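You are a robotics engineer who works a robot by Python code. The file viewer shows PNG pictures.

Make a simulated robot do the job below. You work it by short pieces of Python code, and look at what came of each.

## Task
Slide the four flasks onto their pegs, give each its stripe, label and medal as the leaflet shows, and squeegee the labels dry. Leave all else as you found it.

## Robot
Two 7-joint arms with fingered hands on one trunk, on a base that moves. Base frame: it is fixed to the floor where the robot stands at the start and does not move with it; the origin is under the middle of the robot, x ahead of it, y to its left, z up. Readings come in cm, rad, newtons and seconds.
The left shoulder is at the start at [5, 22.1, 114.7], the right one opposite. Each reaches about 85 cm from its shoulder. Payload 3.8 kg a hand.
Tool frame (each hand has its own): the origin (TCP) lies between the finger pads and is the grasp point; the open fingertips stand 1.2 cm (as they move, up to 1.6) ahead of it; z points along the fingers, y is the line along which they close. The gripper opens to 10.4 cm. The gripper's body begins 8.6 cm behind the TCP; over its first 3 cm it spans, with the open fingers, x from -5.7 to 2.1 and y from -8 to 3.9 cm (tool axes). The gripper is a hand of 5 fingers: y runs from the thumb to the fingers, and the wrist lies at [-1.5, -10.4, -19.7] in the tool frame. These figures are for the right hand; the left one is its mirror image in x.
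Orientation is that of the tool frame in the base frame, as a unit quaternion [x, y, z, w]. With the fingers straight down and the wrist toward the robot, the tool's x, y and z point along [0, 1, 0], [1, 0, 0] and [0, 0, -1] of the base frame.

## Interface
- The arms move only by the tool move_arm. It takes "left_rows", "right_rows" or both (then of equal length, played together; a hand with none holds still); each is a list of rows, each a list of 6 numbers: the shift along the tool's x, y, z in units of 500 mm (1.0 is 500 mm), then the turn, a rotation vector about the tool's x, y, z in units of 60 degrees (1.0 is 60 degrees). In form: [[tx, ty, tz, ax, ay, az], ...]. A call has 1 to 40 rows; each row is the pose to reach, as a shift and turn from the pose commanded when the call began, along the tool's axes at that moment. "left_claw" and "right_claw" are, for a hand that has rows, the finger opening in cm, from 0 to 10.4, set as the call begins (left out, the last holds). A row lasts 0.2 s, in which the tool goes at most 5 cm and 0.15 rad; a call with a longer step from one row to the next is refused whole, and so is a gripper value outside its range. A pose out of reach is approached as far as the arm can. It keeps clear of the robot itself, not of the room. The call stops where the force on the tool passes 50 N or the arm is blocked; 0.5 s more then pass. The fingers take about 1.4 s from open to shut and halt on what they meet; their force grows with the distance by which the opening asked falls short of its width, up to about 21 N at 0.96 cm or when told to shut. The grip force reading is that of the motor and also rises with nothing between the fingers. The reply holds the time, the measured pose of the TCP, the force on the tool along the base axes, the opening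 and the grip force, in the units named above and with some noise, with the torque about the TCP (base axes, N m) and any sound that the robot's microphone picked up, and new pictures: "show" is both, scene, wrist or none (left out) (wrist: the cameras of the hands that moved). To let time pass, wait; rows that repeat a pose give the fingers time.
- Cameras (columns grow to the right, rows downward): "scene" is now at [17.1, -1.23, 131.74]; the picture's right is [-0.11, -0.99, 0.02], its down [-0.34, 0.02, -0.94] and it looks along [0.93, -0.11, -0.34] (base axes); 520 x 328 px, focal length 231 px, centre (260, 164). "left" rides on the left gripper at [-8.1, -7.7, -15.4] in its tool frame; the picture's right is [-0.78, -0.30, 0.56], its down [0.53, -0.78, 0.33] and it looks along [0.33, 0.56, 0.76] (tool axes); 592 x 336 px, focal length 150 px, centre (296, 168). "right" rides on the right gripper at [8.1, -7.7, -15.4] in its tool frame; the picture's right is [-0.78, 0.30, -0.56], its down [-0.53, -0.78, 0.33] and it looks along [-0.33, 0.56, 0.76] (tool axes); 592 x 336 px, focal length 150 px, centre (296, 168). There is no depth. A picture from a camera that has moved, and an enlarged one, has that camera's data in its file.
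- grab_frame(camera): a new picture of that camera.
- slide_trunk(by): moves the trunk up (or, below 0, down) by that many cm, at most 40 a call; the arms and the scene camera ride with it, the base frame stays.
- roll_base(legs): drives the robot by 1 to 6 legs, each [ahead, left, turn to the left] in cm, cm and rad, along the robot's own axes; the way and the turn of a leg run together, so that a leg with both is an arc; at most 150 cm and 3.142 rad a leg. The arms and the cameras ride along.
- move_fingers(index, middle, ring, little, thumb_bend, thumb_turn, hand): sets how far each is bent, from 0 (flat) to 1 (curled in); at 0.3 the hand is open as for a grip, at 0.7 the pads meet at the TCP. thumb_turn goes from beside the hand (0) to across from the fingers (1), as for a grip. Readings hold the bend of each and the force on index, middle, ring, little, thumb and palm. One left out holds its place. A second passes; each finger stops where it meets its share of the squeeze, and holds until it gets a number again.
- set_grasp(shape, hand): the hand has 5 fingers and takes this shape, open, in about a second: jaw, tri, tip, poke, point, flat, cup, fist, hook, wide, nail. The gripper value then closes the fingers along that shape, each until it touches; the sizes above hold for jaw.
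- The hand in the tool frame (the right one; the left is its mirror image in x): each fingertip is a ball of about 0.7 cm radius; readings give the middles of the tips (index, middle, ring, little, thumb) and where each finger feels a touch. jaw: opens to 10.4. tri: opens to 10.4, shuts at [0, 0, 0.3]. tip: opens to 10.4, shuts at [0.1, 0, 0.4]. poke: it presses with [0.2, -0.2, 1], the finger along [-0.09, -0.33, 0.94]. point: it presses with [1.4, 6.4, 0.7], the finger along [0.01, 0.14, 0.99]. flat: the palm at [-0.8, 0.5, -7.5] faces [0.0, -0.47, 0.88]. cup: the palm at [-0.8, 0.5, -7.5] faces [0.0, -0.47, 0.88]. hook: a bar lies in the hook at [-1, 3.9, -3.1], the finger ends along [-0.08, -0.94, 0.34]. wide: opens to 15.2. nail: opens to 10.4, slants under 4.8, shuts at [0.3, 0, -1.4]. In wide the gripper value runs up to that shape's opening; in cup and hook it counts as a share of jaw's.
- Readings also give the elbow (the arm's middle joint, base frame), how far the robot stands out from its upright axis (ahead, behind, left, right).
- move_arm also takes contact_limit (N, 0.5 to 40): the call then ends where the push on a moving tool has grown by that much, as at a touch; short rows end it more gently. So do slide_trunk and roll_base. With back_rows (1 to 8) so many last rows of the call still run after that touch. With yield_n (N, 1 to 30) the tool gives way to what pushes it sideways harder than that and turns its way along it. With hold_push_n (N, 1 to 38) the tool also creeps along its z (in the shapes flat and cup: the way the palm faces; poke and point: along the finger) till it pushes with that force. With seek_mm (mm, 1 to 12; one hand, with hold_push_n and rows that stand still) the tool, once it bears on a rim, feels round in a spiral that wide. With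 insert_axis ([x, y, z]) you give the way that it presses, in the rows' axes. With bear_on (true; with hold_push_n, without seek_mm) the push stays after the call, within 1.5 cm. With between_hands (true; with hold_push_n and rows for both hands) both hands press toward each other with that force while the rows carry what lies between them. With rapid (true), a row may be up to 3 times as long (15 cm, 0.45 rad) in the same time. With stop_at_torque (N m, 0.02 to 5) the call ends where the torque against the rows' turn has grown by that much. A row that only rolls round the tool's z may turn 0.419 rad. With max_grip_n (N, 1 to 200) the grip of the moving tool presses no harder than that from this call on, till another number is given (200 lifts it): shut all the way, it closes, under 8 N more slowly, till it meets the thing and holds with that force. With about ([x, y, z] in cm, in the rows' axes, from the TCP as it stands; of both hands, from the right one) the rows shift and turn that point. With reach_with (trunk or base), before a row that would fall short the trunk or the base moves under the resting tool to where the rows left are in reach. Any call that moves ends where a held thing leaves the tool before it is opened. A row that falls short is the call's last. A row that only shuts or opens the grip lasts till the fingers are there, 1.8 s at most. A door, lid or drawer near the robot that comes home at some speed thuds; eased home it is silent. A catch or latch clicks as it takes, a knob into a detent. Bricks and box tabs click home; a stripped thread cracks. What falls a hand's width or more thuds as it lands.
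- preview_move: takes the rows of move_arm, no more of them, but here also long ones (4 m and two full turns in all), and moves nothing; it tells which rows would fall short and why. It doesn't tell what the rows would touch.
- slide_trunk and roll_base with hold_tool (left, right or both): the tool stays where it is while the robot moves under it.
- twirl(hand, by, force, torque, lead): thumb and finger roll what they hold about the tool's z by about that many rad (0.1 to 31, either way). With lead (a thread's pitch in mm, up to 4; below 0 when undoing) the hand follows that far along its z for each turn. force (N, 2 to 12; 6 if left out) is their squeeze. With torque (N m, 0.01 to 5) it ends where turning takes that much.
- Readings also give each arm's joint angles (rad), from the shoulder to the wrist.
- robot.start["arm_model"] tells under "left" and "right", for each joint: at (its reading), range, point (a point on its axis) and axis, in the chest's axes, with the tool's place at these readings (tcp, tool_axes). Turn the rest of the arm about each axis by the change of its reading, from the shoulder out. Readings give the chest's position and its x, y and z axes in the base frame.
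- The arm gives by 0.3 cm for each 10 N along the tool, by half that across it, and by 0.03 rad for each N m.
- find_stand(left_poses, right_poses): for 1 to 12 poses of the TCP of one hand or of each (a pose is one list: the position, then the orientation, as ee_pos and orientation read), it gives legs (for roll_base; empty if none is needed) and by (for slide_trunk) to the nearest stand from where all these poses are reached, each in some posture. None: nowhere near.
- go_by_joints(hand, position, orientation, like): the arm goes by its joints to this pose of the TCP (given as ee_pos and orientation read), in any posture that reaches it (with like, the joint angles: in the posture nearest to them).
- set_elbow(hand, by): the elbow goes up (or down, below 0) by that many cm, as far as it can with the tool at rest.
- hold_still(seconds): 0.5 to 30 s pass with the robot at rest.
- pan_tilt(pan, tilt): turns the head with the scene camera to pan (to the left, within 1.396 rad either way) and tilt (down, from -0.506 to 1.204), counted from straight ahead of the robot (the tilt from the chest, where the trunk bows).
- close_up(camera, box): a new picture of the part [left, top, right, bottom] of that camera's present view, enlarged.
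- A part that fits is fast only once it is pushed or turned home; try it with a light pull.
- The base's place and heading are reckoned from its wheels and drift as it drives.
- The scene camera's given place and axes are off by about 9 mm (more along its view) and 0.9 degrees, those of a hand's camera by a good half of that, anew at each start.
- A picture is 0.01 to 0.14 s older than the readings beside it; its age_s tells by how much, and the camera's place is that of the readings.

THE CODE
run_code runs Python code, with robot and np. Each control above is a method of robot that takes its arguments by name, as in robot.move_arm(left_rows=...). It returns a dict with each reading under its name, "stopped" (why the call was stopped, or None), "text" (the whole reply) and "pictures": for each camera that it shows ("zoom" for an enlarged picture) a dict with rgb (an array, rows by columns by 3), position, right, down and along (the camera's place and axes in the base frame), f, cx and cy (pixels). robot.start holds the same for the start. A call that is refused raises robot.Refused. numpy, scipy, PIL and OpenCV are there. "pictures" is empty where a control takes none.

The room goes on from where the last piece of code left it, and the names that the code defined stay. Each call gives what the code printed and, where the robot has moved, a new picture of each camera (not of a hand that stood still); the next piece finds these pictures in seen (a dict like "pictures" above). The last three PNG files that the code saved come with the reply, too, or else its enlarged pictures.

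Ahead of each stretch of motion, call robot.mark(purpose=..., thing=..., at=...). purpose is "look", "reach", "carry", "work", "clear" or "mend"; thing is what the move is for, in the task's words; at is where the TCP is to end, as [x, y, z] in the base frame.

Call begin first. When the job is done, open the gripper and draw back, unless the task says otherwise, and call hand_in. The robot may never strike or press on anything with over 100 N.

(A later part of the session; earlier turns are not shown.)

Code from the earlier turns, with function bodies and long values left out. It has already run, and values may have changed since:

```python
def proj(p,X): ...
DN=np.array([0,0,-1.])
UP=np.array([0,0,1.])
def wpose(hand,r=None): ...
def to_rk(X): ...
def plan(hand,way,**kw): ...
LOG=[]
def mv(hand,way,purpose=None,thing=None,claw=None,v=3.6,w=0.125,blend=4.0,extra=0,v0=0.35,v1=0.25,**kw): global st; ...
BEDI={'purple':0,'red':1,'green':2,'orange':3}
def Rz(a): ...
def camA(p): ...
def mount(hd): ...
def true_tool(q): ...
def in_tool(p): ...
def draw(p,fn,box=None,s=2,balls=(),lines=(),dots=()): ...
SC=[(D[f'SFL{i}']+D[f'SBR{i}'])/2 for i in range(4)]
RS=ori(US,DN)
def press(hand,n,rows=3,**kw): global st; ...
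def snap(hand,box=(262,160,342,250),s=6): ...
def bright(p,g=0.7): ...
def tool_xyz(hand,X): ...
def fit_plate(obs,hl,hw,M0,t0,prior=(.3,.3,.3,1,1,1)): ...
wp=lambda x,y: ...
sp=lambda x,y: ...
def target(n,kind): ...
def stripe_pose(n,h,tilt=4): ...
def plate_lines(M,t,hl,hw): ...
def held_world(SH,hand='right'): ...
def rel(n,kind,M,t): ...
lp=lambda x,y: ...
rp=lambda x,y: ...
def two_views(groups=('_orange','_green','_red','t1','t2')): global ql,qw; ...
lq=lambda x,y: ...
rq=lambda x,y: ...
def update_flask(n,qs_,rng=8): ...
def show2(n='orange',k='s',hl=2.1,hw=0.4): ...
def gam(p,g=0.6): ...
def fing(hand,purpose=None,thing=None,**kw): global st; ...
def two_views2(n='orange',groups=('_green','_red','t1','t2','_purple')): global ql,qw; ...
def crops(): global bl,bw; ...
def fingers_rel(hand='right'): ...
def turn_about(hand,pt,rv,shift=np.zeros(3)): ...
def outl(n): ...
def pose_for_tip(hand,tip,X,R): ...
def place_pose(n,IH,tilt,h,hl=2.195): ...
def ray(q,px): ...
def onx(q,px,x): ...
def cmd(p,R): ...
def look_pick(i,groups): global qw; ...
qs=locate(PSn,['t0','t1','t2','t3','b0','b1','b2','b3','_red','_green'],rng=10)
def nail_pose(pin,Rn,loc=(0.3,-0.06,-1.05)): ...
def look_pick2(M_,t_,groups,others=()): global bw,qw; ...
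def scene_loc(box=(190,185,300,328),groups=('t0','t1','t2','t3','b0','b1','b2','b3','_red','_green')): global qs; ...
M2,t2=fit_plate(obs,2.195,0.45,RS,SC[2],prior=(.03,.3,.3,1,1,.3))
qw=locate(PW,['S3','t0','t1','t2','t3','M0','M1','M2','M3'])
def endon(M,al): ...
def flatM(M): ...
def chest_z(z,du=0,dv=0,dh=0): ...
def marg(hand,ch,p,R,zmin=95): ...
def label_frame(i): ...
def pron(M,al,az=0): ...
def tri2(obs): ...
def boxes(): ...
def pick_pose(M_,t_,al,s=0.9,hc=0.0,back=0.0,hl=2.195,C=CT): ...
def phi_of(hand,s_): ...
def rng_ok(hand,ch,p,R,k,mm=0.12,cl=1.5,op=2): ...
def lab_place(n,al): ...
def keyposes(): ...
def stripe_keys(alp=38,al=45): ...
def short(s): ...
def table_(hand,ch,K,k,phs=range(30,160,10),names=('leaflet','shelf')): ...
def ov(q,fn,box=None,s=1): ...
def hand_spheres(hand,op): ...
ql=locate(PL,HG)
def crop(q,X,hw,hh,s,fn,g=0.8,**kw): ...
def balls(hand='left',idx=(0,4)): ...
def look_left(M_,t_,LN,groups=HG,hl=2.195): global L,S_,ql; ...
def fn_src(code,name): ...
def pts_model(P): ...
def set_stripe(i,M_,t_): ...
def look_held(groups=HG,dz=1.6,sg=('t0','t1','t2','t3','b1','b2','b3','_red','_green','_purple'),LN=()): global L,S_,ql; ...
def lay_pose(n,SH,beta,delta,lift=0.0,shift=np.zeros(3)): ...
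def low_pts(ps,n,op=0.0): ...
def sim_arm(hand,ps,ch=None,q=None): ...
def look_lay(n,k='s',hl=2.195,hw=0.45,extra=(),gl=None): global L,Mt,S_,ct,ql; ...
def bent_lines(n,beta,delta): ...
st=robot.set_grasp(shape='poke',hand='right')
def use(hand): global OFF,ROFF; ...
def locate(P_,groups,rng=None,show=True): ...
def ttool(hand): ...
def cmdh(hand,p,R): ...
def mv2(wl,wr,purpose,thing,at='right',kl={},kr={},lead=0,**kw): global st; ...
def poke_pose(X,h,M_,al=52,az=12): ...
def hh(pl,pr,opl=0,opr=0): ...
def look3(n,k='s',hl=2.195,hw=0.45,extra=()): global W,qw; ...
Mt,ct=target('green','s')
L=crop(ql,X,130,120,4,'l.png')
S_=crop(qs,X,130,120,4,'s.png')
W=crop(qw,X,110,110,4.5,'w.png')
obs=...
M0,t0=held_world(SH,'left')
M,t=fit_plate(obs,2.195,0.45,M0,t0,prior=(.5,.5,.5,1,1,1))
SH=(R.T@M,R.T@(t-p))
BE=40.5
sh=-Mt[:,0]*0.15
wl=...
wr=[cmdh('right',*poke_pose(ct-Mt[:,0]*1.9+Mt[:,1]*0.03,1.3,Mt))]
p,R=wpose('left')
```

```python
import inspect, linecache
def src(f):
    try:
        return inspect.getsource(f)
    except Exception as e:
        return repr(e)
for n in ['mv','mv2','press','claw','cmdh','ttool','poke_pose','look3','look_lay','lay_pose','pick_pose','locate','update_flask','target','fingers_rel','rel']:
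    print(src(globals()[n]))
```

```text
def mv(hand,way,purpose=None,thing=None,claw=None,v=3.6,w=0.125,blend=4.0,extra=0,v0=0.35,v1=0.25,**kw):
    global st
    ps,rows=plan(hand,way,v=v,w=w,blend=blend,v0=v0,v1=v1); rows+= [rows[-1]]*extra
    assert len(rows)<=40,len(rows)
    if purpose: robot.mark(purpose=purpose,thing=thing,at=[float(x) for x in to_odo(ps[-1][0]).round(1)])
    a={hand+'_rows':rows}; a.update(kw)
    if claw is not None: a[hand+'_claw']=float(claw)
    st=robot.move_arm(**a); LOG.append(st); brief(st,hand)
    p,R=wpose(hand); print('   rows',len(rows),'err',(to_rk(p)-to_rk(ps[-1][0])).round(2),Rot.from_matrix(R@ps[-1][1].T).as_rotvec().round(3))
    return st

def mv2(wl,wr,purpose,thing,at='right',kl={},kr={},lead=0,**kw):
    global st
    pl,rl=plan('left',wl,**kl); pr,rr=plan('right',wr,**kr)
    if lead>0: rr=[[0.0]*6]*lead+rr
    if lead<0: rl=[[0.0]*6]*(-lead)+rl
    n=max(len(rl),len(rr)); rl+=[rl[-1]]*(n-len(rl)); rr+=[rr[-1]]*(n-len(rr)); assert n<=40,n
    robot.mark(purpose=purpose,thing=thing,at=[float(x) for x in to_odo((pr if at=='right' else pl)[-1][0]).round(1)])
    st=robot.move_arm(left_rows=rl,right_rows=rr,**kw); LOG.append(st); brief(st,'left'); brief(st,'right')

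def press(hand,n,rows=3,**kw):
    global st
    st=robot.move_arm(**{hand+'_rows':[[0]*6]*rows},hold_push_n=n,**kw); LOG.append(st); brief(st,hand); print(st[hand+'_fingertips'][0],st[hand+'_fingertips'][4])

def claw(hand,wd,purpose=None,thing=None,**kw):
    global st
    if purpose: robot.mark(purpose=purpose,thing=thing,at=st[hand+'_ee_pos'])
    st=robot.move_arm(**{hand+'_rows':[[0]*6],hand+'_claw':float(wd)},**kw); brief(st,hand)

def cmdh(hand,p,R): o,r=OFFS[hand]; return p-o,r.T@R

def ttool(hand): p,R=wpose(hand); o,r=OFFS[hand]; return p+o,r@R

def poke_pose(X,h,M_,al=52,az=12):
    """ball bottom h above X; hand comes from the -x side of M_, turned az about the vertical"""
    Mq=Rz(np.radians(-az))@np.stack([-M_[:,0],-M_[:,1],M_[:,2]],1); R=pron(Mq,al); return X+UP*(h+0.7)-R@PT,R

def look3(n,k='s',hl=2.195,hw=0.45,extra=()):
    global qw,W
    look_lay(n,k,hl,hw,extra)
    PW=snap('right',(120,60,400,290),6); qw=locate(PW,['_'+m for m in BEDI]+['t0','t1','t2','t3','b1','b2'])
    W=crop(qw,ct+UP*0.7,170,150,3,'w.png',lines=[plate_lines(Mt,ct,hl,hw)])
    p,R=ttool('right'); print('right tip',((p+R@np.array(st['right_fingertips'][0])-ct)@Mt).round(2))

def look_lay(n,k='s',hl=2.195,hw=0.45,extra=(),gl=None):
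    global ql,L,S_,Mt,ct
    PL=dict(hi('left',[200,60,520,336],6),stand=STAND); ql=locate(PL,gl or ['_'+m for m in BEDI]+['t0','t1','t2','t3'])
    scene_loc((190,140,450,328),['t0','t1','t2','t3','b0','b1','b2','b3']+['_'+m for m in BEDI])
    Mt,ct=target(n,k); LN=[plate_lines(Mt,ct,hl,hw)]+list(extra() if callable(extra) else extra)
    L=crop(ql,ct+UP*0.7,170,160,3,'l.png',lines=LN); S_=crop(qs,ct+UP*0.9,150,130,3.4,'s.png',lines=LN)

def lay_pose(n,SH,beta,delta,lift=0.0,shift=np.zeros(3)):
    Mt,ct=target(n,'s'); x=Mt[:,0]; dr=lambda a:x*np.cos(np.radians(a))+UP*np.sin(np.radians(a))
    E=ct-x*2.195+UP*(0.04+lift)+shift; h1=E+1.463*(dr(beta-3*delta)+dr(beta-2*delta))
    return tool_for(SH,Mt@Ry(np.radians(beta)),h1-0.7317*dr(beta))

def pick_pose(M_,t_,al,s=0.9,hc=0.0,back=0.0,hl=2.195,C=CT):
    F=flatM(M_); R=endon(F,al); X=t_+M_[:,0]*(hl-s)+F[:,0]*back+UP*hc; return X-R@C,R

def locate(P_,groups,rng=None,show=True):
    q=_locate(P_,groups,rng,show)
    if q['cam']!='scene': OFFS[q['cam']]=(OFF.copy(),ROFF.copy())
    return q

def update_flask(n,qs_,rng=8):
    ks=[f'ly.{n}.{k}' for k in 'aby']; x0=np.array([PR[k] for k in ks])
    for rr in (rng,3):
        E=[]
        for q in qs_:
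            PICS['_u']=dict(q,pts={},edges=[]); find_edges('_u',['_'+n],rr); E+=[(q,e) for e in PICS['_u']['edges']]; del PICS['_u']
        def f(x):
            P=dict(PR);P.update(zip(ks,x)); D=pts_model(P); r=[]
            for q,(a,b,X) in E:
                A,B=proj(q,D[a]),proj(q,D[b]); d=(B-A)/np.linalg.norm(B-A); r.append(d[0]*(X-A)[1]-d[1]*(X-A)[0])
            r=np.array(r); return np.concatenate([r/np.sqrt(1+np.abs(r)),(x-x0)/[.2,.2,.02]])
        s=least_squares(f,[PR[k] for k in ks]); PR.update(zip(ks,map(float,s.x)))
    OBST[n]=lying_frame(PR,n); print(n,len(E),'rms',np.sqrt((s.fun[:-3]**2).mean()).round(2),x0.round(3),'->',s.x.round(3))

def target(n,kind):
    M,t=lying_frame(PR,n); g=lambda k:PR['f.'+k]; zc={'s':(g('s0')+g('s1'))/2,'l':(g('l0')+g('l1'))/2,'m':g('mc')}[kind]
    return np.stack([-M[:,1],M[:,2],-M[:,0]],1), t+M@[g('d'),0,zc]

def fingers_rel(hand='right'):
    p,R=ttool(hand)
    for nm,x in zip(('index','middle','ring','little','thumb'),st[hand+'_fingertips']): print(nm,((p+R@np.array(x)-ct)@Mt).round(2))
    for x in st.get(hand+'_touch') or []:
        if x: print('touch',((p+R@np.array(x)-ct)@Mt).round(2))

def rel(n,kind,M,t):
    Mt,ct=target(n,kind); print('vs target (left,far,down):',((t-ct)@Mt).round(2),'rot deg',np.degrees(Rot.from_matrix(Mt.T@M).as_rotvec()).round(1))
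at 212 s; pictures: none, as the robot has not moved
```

```python
look3('green') if 'green' in BEDI else print(BEDI)
print(BEDI)
fingers_rel('left'); fingers_rel('right')
print({k:v for k,v in st.items() if k not in('text','pictures')})
```

```text
locate 150 rms 0.42 true [-14.36  -3.7    5.95] off [0.15 0.15 0.02] [ 0.     0.001 -0.004]
locate 62 rms 0.47 true [-14.48  -6.96   6.51] off [ 0.01  0.07 -0.  ] [-0.003 -0.001 -0.001]
right tip [-2.01 -0.02 -1.97]
{'purple': 0, 'red': 1, 'green': 2, 'orange': 3}
index [ 1.47  0.2  -0.8 ]
middle [ 4.03 -0.27 -6.31]
ring [ 4.25 -1.92 -7.21]
little [ 4.6  -2.89 -7.77]
thumb [ 0.5   0.14 -1.68]
touch [ 1.04  0.21 -1.19]
touch [ 1.02  0.28 -1.27]
index [-2.01 -0.02 -1.97]
middle [-5.57  0.3  -5.63]
ring [-6.6   1.72 -6.05]
little [-7.3   2.76 -6.5 ]
thumb [-4.83 -1.1  -5.24]
{'stopped': None, 'clock': 211.8, 'left_ee_pos': [57.08, -0.26, 93.9], 'left_orientation': [-0.176, 0.932, -0.318, 0.013], 'left_wrist_force': [-1.0, 0.1, 0.9], 'left_mean force': [0.29, -0.19, 0.18], 'left_wrist_torque': [0.01, -0.01, 0.03], 'left_grip_width': 0.13, 'left_gripper_force': 4.9, 'left_shape': 'tip', 'left_bend': [0.7, 0.99, 1.0, 1.0, 0.7, 1.0], 'left_finger forces': [2.6, 0.1, 0.1, 0.0, 3.6, 0.0], 'left_fingertips': [[-0.12, 0.86, 0.34], [0.81, -0.35, -5.56], [2.53, -0.62, -6.3], [3.55, -0.61, -6.9], [0.03, -0.44, 0.23]], 'left_touch': [[-0.09, 0.28, 0.29], None, None, None, [-0.15, 0.21, 0.23]], 'left_joint angles': [1.742, 0.977, -1.408, 2.21, 1.744, -1.728, 2.822], 'left_elbow': [34.03, 26.99, 111.76], 'right_ee_pos': [58.16, -3.25, 94.48], 'right_orientation': [-0.06, 0.944, 0.325, -0.022], 'right_wrist_force': [-0.4, -0.5, 0.2], 'right_mean force': [0.15, 0.12, 0.05], 'right_wrist_torque': [0.0, 0.02, 0.01], 'right_grip_width': 0.01, 'right_gripper_force':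 0.1, 'right_shape': 'poke', 'right_bend': [0.71, 0.93, 0.95, 0.96, 1.0, 1.0], 'right_finger forces': [0.1, 0.0, 0.0, 0.0, 0.0, 0.1], 'right_fingertips': [[0.14, 0.08, 0.3], [-0.89, -0.38, -4.69], [-2.49, -0.69, -5.47], [-3.65, -0.79, -6.12], [0.63, -0.27, -4.11]], 'right_joint angles': [1.3, 0.902, -1.382, 2.276, 1.323, -0.312, -0.07], 'right_elbow': [62.91, -56.08, 103.0], "left joints allow a turn about the tool's z of": [0.698, -1.047], 'trunk travel left (down, up)': [-19.5, 26.1], 'robot x, y, heading': [25.38, -23.59, 0.341], 'stands out': [43.2, 35.4, 51.1, 49.3], 'chest position': [27.29, -22.89, 111.95], 'chest axes': [[0.9278, 0.3276, -0.1782], [-0.333, 0.9429, 0.0], [0.168, 0.0593, 0.984]], 'head pan, tilt': [0.55, 0.501]}
at 212 s; pictures: l.png, s.png, w.png
```

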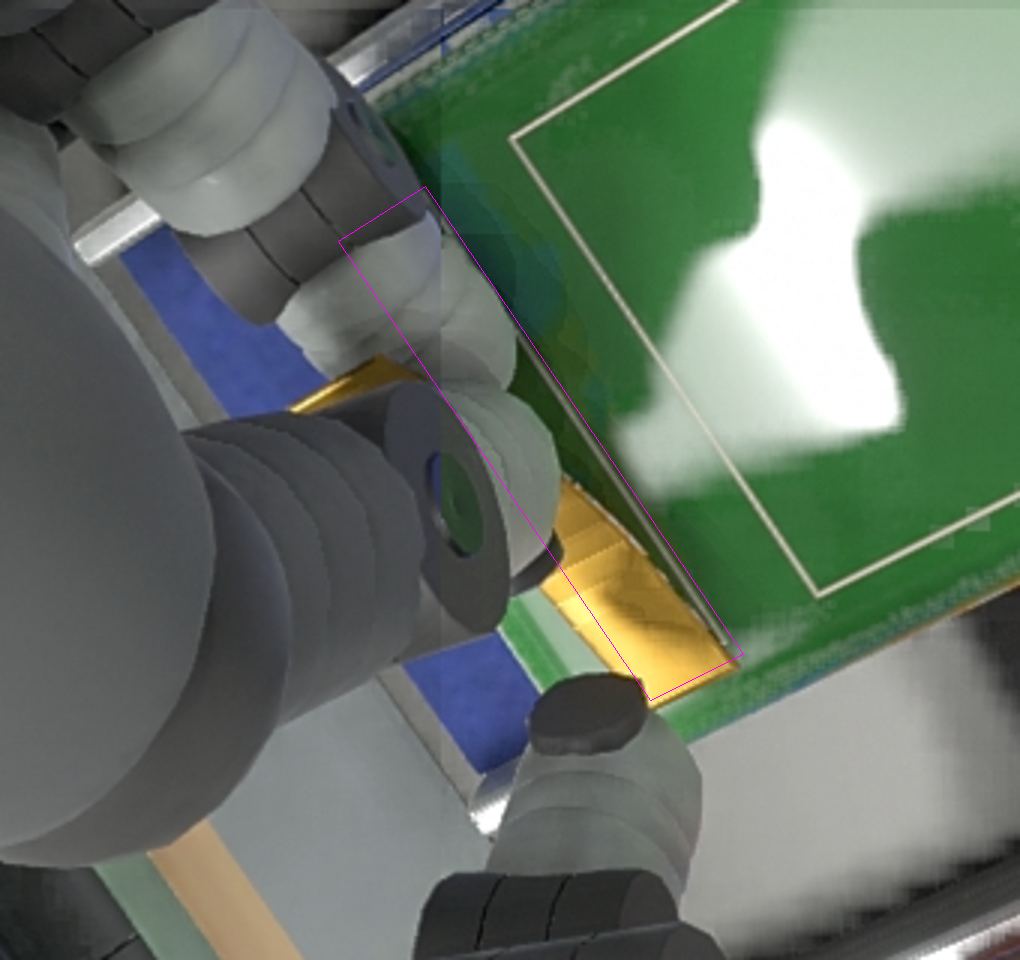

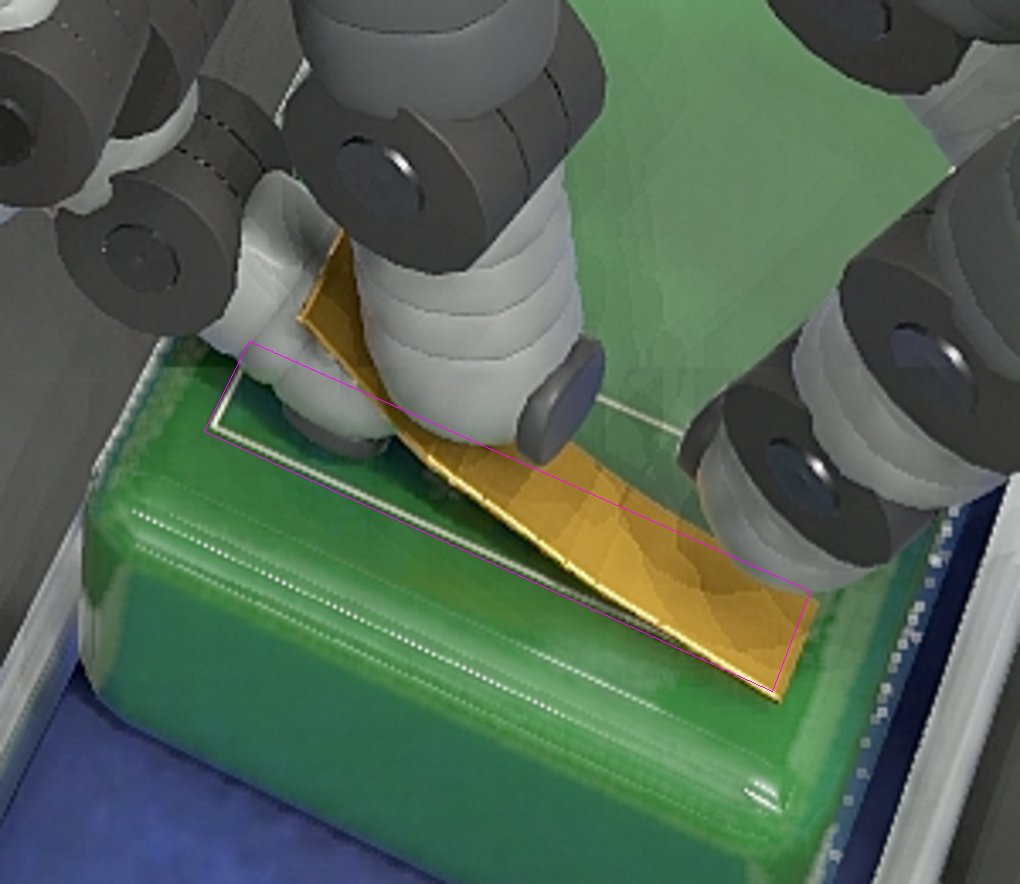

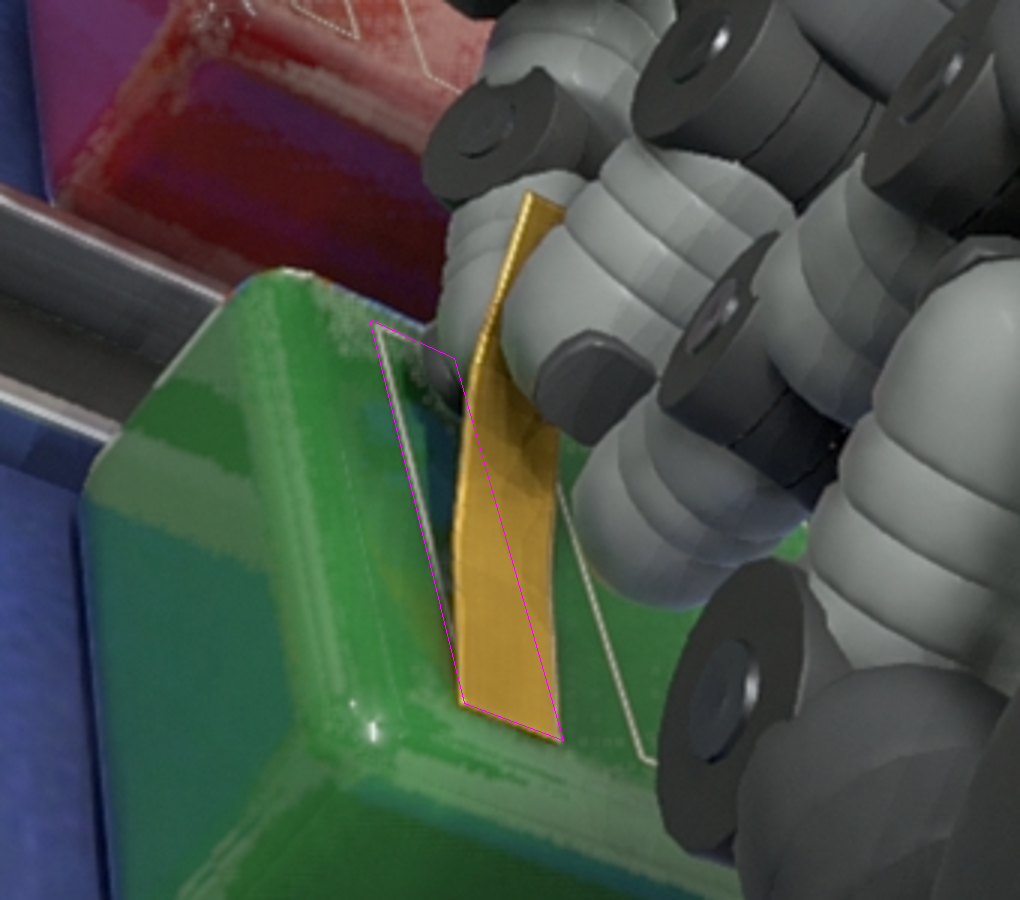

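```python
mv('right',[cmdh('right',*poke_pose(ct-Mt[:,0]*1.75+Mt[:,1]*0.03,0.15,Mt))],'work','stripe on the green flask',v=1.0,v0=0.3,v1=0.15)
press('right',8)
look3('green'); fingers_rel('left'); fingers_rel('right')
```

```text
t=212.7 stop=None right rk=[-14.43  -7.12   5.34] F=[0.4, 0.2, -1.0] T=[-0.02, 0.02, 0.01] w=0.01 gf=0.0 ff=[0.0, 0.0, 0.0, 0.0, 0.0, 0.0] el=[ 41. -74. 103.] q=[1.271, 0.906, -1.396, 2.267, 1.295, -0.284, -0.08]
   | left_touch: [[-0.04, 0.21, 0.4], -, -, -, [-0.08, 0.24, 0.33]]
   | right joints allow a turn about the tool's z of: [0.0, 0.0]
   rows 3 err [ 0.06 -0.13 -0.  ] [ 0.001  0.004 -0.002]
t=213.5 stop=None right rk=[-14.48  -6.94   5.06] F=[0.5, -0.1, 6.2] T=[0.05, 0.04, 0.0] w=0.01 gf=0.1 ff=[5.8, 0.1, 0.1, 0.1, 0.0, 0.0] el=[ 40. -74. 102.] q=[1.262, 0.895, -1.401, 2.257, 1.288, -0.276, -0.086]
   | left_mean force: [0.46, 0.12, 0.25]
   | left_touch: [[-0.11, 0.25, 0.25], -, -, -, [-0.09, 0.14, 0.29]]
   | right_mean force: [-0.31, -0.7, 2.19]
   | right_touch: [[0.23, -0.16, 0.66], -, -, -, -]
   | right joints allow a turn about the tool's z of: [0.0, 0.0]
[0.14, 0.08, 0.3] [0.63, -0.27, -4.11]
locate 140 rms 0.42 true [-14.4   -3.74   5.96] off [ 0.14  0.24 -0.1 ] [ 0.003 -0.    -0.   ]
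locate 50 rms 0.34 true [-14.45  -6.78   4.95] off [ 0.03  0.15 -0.1 ] [-0.001 -0.002 -0.001]
right tip [-1.83  0.01 -0.42]
index [ 1.43  0.16 -0.81]
middle [ 4.04 -0.22 -6.35]
ring [ 4.32 -1.94 -7.24]
little [ 4.56 -2.94 -7.78]
thumb [ 0.45  0.1  -1.69]
touch [ 1.    0.2  -1.25]
touch [ 0.88  0.18 -1.28]
index [-1.83  0.01 -0.42]
middle [-5.44  0.3  -4.03]
ring [-6.48  1.72 -4.44]
little [-7.19  2.75 -4.89]
thumb [-4.68 -1.09 -3.65]
touch [-1.77 -0.07  0.02]
at 214 s; pictures: scene, right, l.png, s.png, w.png
```

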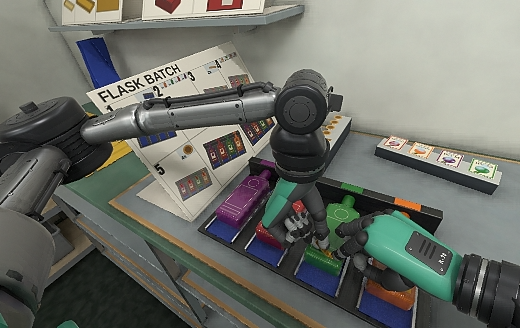

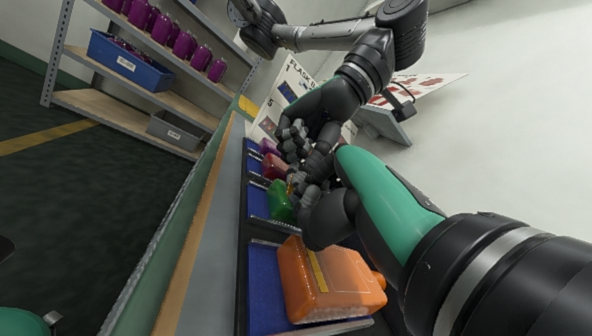

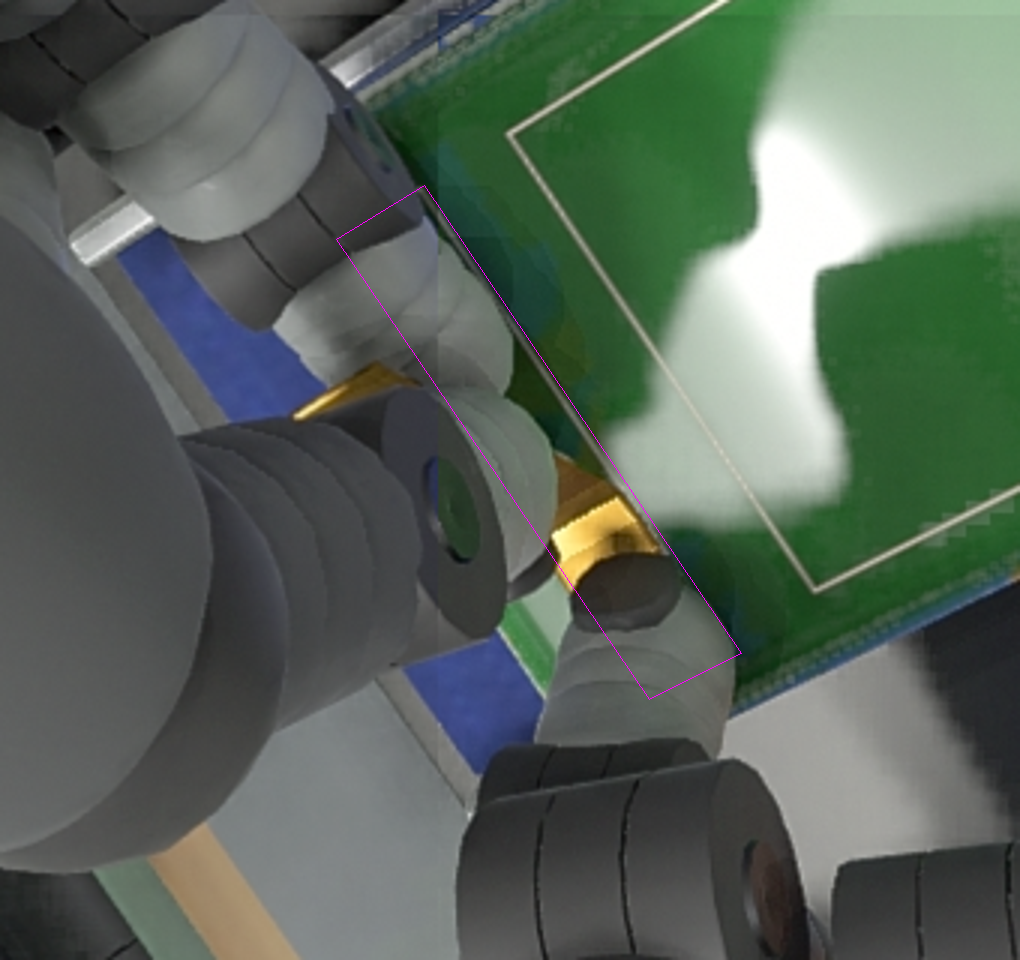

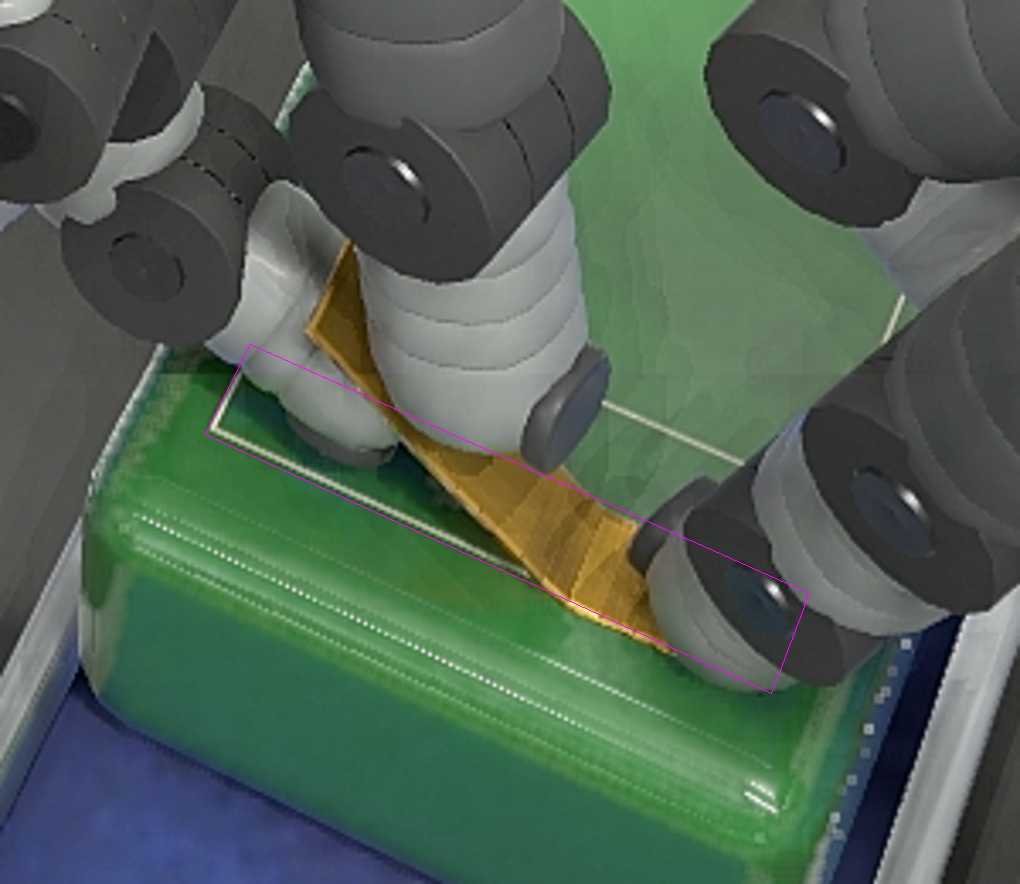

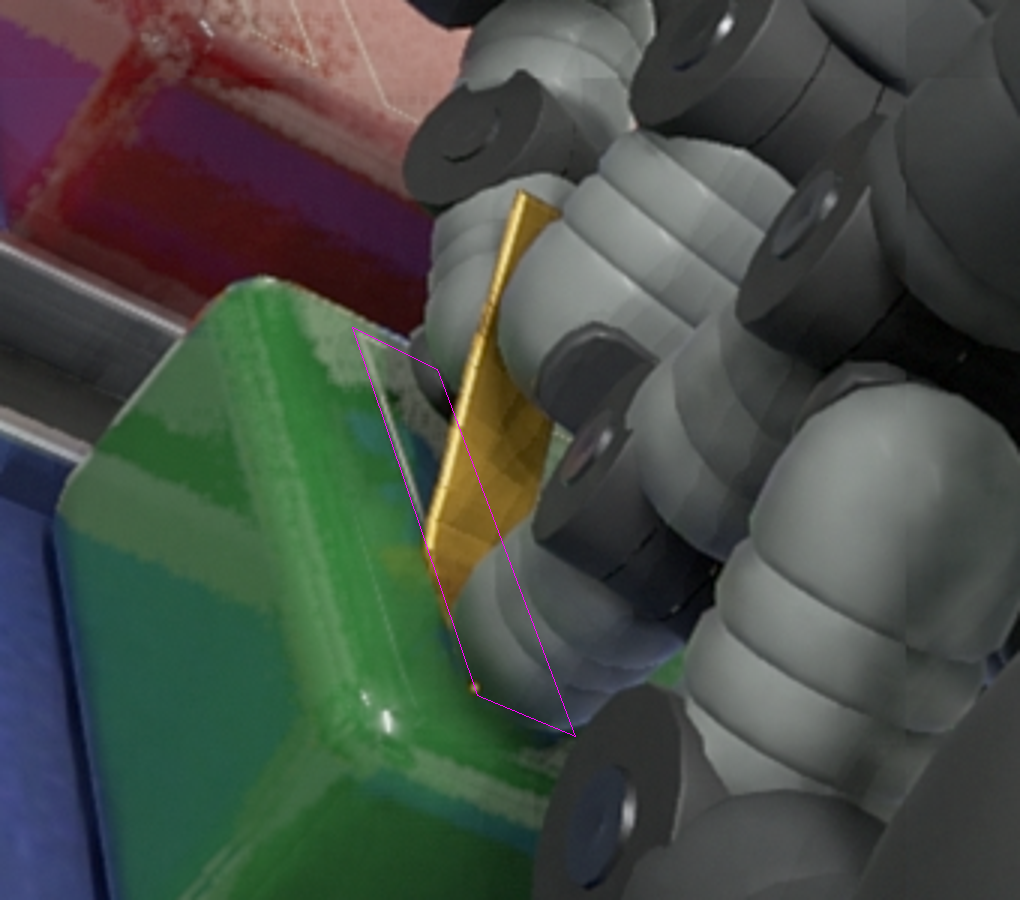

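```python
p,R=wpose('left')
mv('left',[(p+Mt[:,0]*0.45+UP*0.2,R)],'clear','stripe on the green flask',claw=0.9,v=0.2,v0=0.1,v1=0.1,extra=1,contact_limit=5)
look3('green'); fingers_rel('left'); fingers_rel('right'); print(st['left_finger forces'],st['right_finger forces'],st['left_mean force'],st['right_mean force'])
```

```text
t=216.0 stop=None left rk=[-14.47  -3.5    6.25] F=[0.7, -0.2, 1.0] T=[0.01, -0.01, -0.01] w=1.17 gf=0.0 ff=[0.1, 0.0, 0.0, 0.1, 0.0, 0.0] el=[ 41.  14. 112.] q=[1.742, 0.991, -1.405, 2.213, 1.747, -1.733, 2.812]
   | right_touch: [[0.2, -0.19, 0.77], -, -, -, -]
   | left joints allow a turn about the tool's z of: [0.698, -0.349]
   rows 7 err [ 0.06  0.03 -0.01] [ 0. -0. -0.]
locate 141 rms 0.4 true [-14.4   -3.22   6.09] off [ 0.07  0.28 -0.16] [ 0.003 -0.     0.   ]
locate 50 rms 0.39 true [-14.47  -6.73   4.97] off [-0.04  0.24  0.12] [-0.001 -0.001 -0.004]
right tip [-1.77 -0.01 -0.44]
index [ 2.12  0.16 -0.78]
middle [ 4.2  -0.35 -6.19]
ring [ 4.53 -2.03 -7.11]
little [ 4.78 -3.17 -7.59]
thumb [ 0.43  0.14 -2.22]
index [-1.77 -0.01 -0.44]
middle [-5.38  0.28 -4.05]
ring [-6.42  1.7  -4.46]
little [-7.14  2.73 -4.91]
thumb [-4.63 -1.11 -3.67]
touch [-1.68 -0.06  0.1 ]
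Traceback (most recent call last):
  File "code197", line 3, in <module>
    look3('green'); fingers_rel('left'); fingers_rel('right'); print(st['left_finger forces'],st['right_finger forces'],st['left_mean force'],st['right_mean force'])
                                                                                                                        ~~^^^^^^^^^^^^^^^^^^^
KeyError: 'left_mean force'
at 216 s; pictures: scene, left, l.png, s.png, w.png
```

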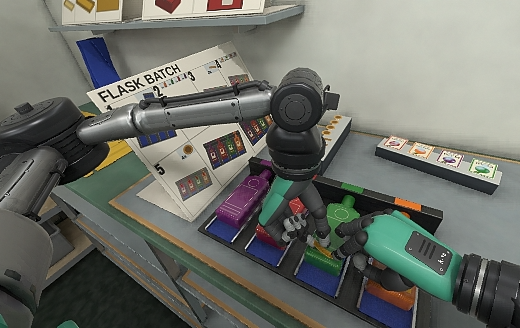

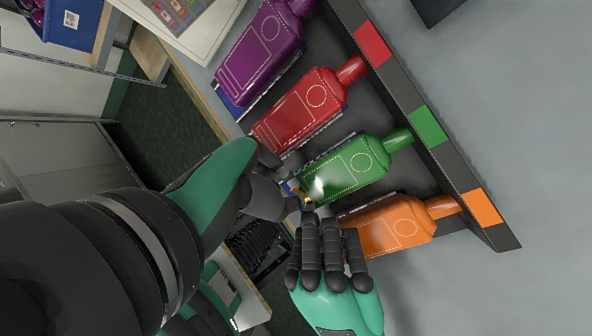

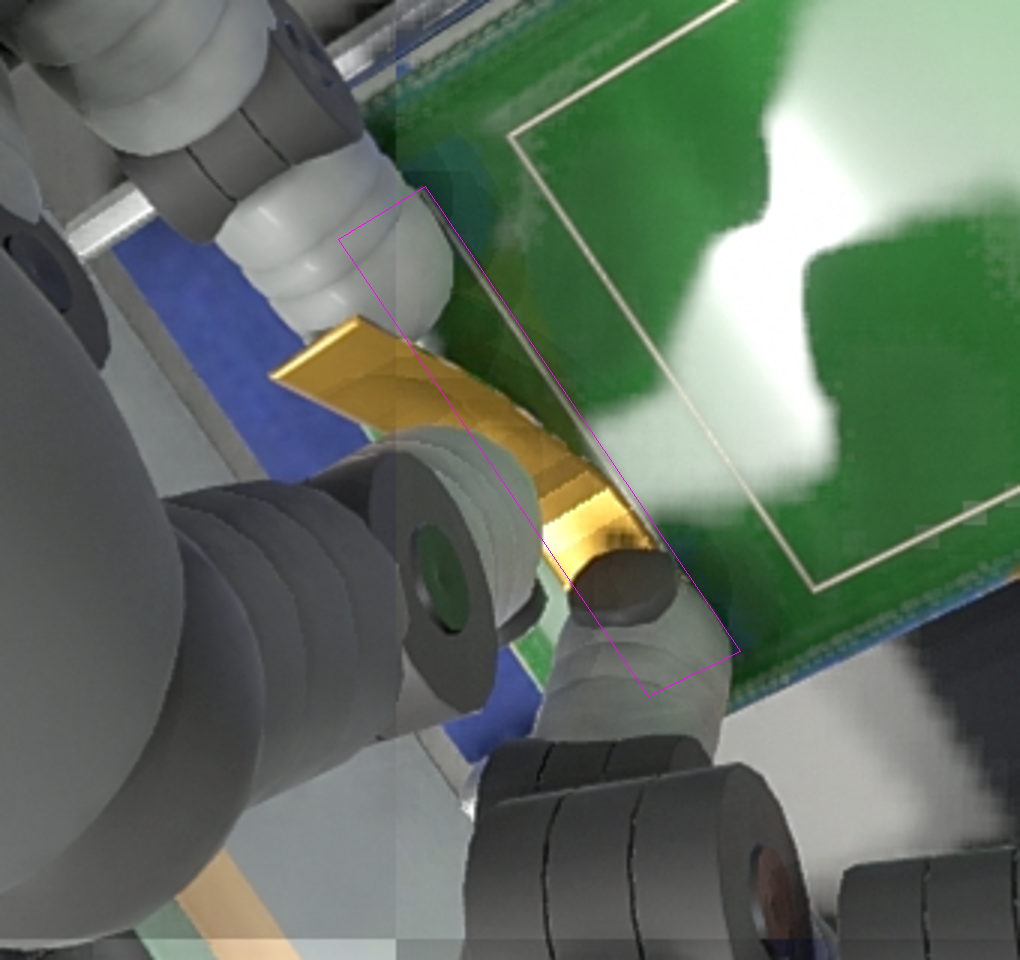

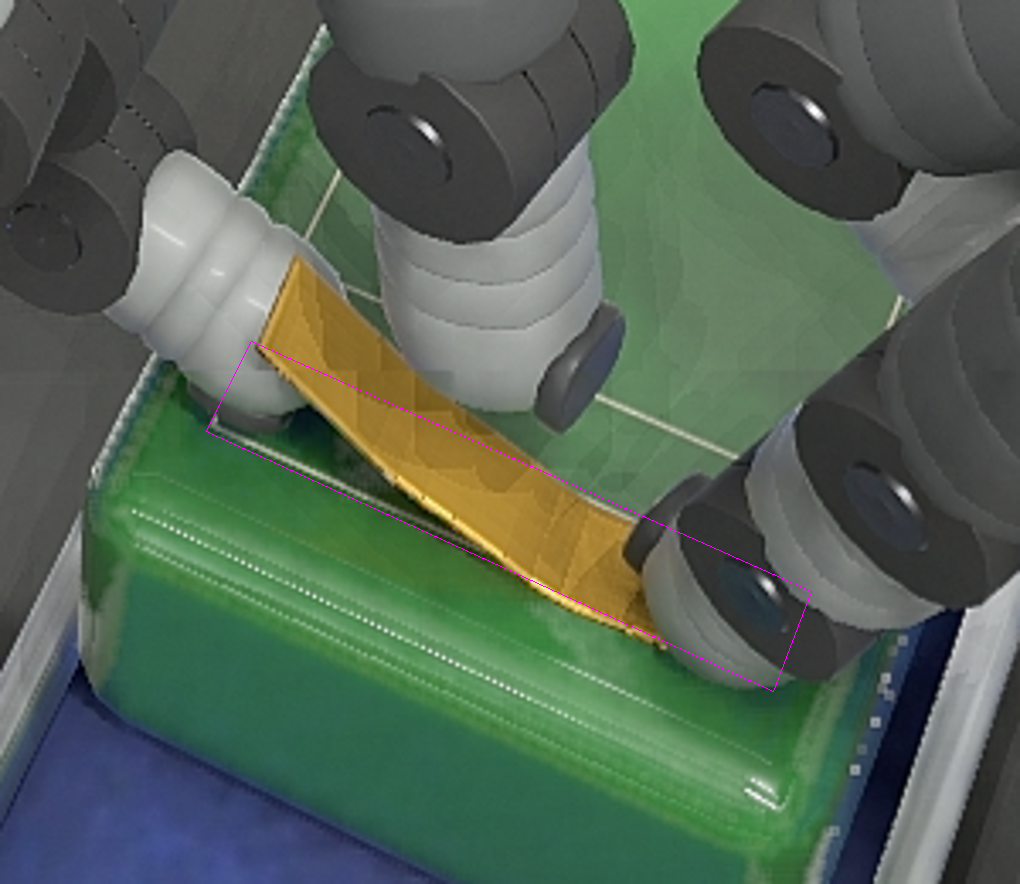

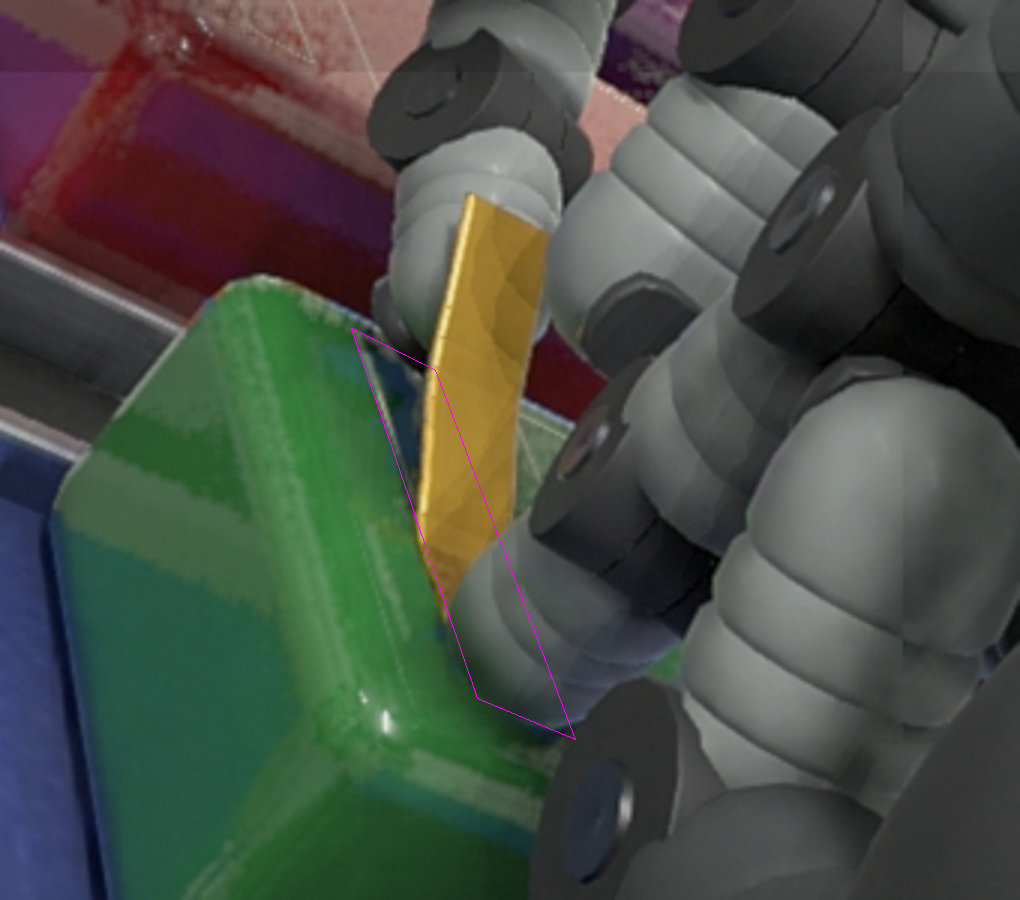

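```python
p,R=wpose('left')
mv('left',[(p+Mt[:,0]*1.2-UP*0.05,R)],'clear','stripe on the green flask',v=0.35,v0=0.15,v1=0.2,contact_limit=5)
look3('green'); fingers_rel('left'); fingers_rel('right'); print(st['left_finger forces'],st['right_finger forces'],st['right_wrist_force'])
```

```text
t=217.5 stop=None left rk=[-14.32  -2.19   6.22] F=[0.7, -0.8, -0.2] T=[-0.02, -0.03, 0.0] w=0.58 gf=0.0 ff=[0.0, 0.0, 0.0, 0.0, 0.0, 0.0] el=[ 39.  15. 112.] q=[1.737, 1.031, -1.4, 2.22, 1.745, -1.737, 2.779]
   | right_touch: [[0.22, -0.22, 0.59], -, -, -, -]
   | left joints allow a turn about the tool's z of: [0.698, -0.349]
   rows 6 err [0.15 0.11 0.02] [ 0.003 -0.001  0.002]
locate 145 rms 0.42 true [-14.36  -2.05   6.08] off [-0.04  0.14 -0.14] [-0.     0.001 -0.002]
locate 54 rms 0.35 true [-14.46  -6.71   4.99] off [-0.03  0.24  0.1 ] [-0.    -0.001 -0.003]
right tip [-1.86 -0.04 -0.4 ]
index [ 3.19  0.11 -0.73]
middle [ 5.12 -0.45 -5.82]
ring [ 5.42 -1.95 -6.8 ]
little [ 5.74 -3.   -7.45]
thumb [ 1.48  0.14 -2.24]
index [-1.86 -0.04 -0.4 ]
middle [-5.36  0.29 -4.06]
ring [-6.41  1.71 -4.48]
little [-7.12  2.74 -4.92]
thumb [-4.61 -1.1  -3.68]
touch [-1.79 -0.09 -0.04]
[0.0, 0.0, 0.0, 0.0, 0.0, 0.0] [6.9, 0.0, 0.0, 0.0, 0.0, 0.1] [0.5, 1.7, 6.5]
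at 218 s; pictures: scene, left, l.png, s.png, w.png
```

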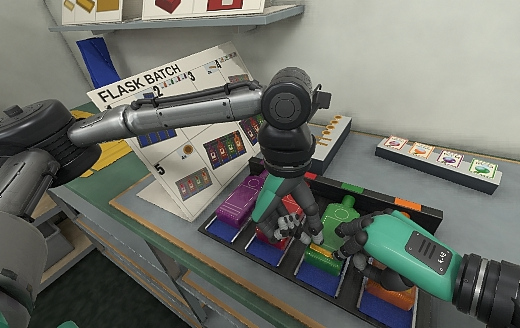

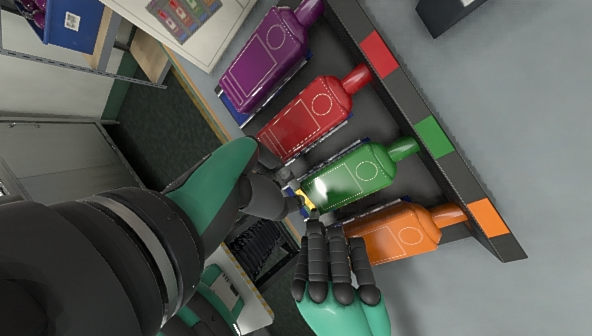

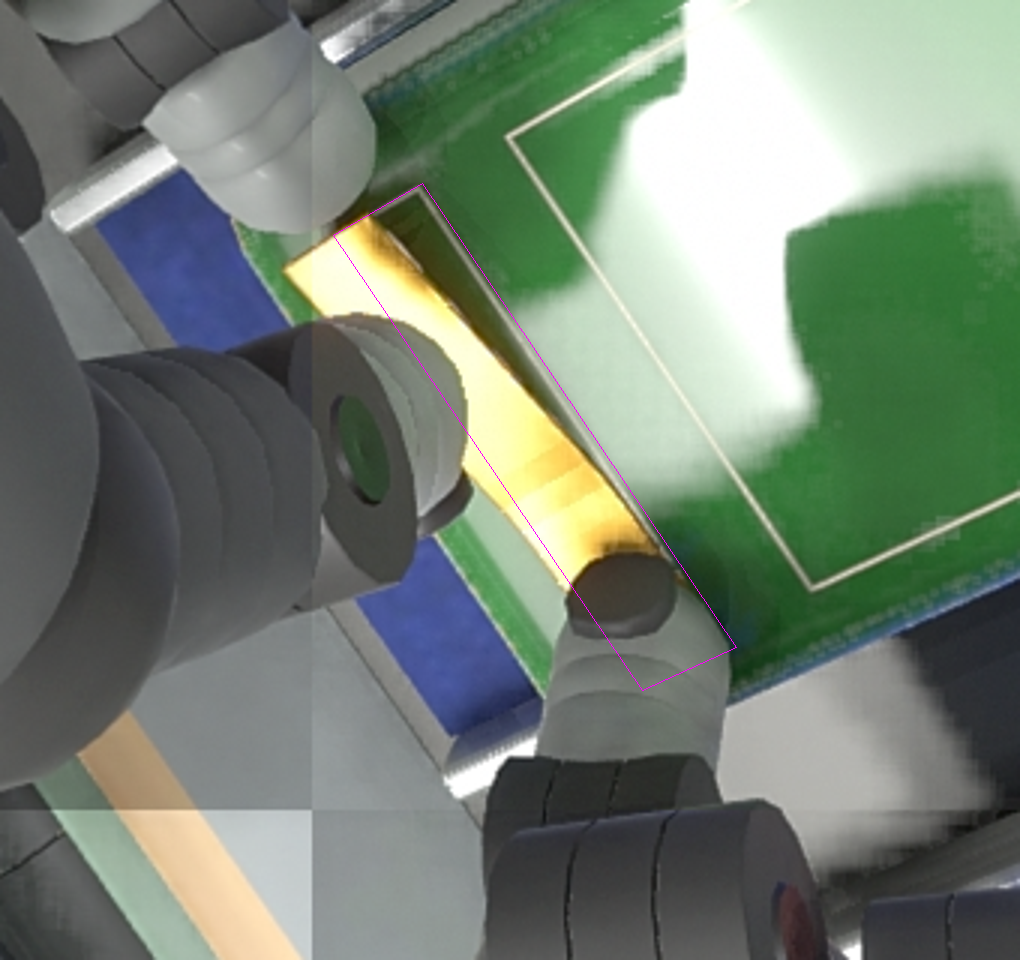

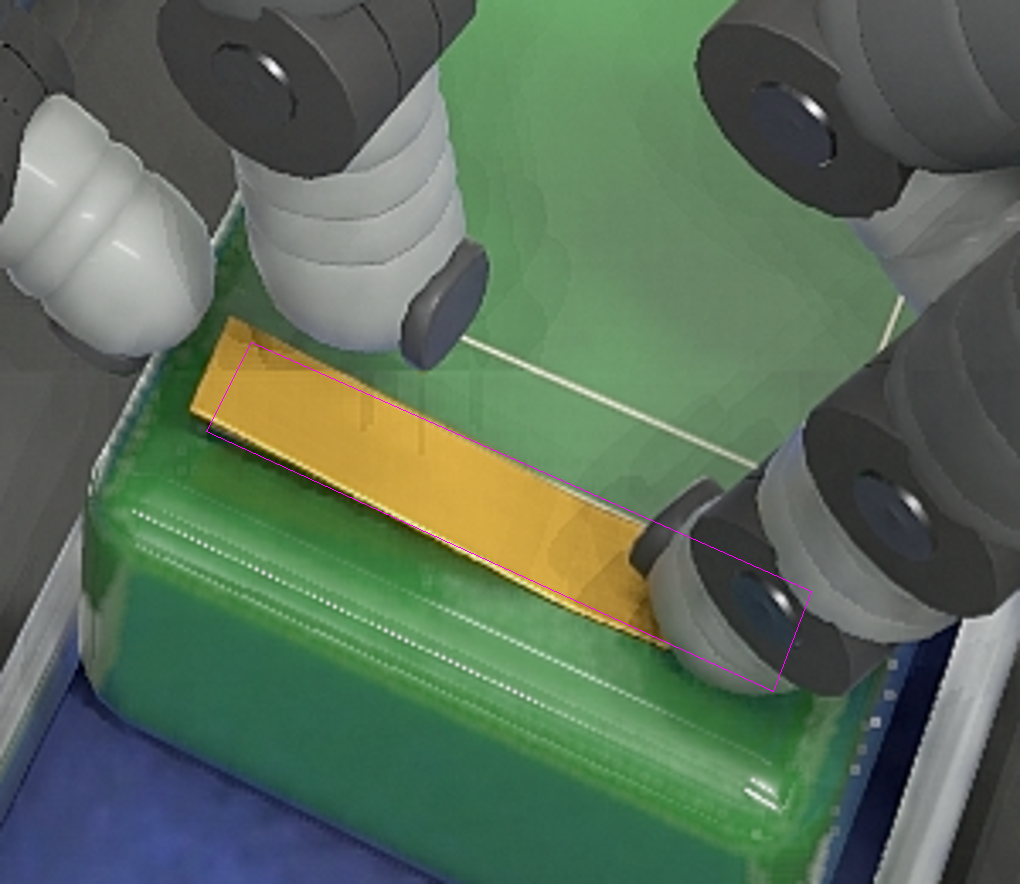

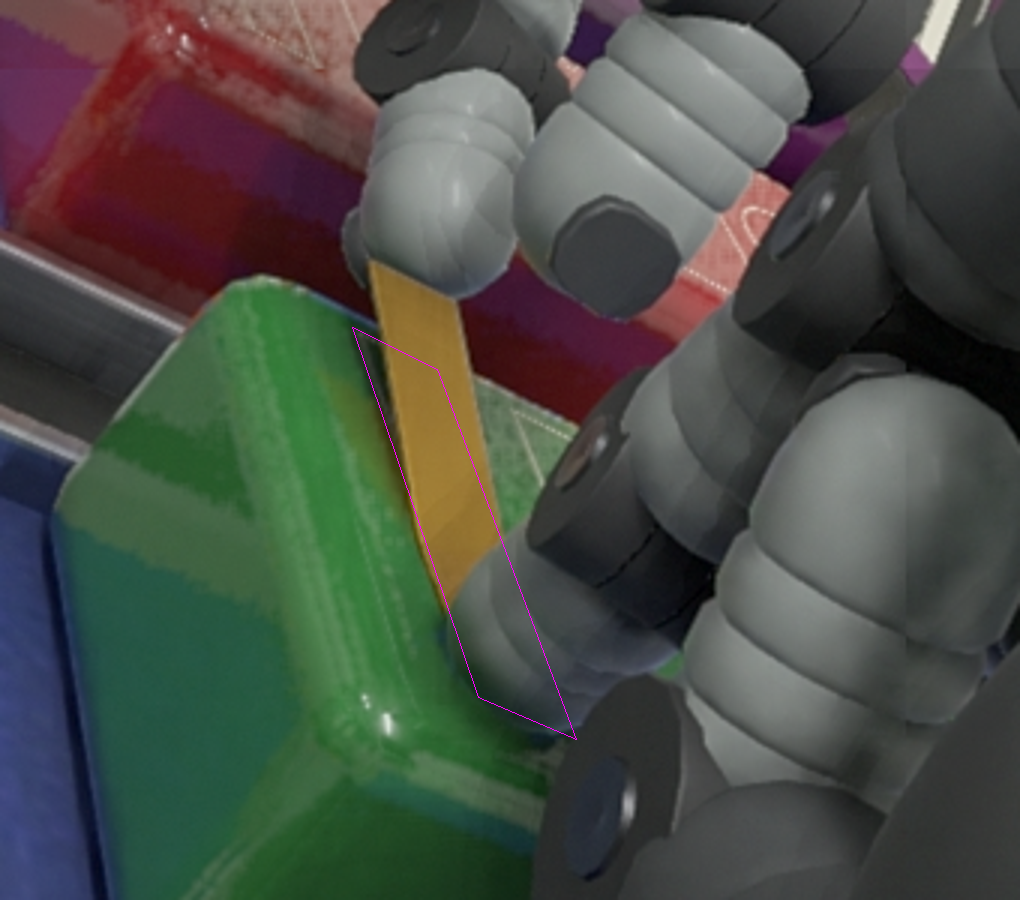

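```python
for l,s,w in [((284,270),(190,408),(370,260)),((366,214),(232,316),(456,296))]:
    X=tri2([(ql,L(*l)),(qs,S_(*s)),(qw,W(*w))]); print(((X-ct)@Mt).round(2),[ (proj(q,X)-m(*x)).round(1) for q,m,x in((ql,L,l),(qs,S_,s),(qw,W,w))])
print(M2.round(3),to_rk(t2).round(2)); print(RS.round(3),[to_rk(c).round(2) for c in SC]); print(SH)
```

```text
[ 2.26 -0.68 -0.57] [array([-0.3, -0.2]), array([0. , 0.3]), array([0.4, 0.1])]
[ 2.3   0.21 -0.61] [array([0.1, 0.6]), array([-0.7, -0.3]), array([0.1, 0.5])]
[[-0.203  0.979  0.   ]
 [ 0.979  0.203 -0.011]
 [-0.011 -0.002 -1.   ]] [13.67  6.64  4.94]
[[-0.326  0.946  0.   ]
 [ 0.946  0.326  0.   ]
 [ 0.     0.    -1.   ]] [array([8.01, 6.73, 4.96]), array([10.7 ,  6.68,  4.96]), array([13.4 ,  6.64,  4.96]), array([16.1 ,  6.59,  4.96])]
(array([[ 0.056, -0.996, -0.063],
       [ 0.216, -0.05 ,  0.975],
       [-0.975, -0.068,  0.213]]), array([ 0.136, -0.06 ,  1.605]))
at 218 s; pictures: none, as the robot has not moved
```

```python
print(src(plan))
p,R=wpose('right'); pt,Rt=ttool('right'); X=p+R@np.array([0.22,-0.2,0.9])
Q=Rz(np.radians(-2.8))
print(to_rk(X).round(2))
```

```text
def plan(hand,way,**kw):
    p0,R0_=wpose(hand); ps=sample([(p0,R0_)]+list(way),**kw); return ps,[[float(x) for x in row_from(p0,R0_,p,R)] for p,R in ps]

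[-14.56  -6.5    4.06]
at 218 s; pictures: none, as the robot has not moved
```

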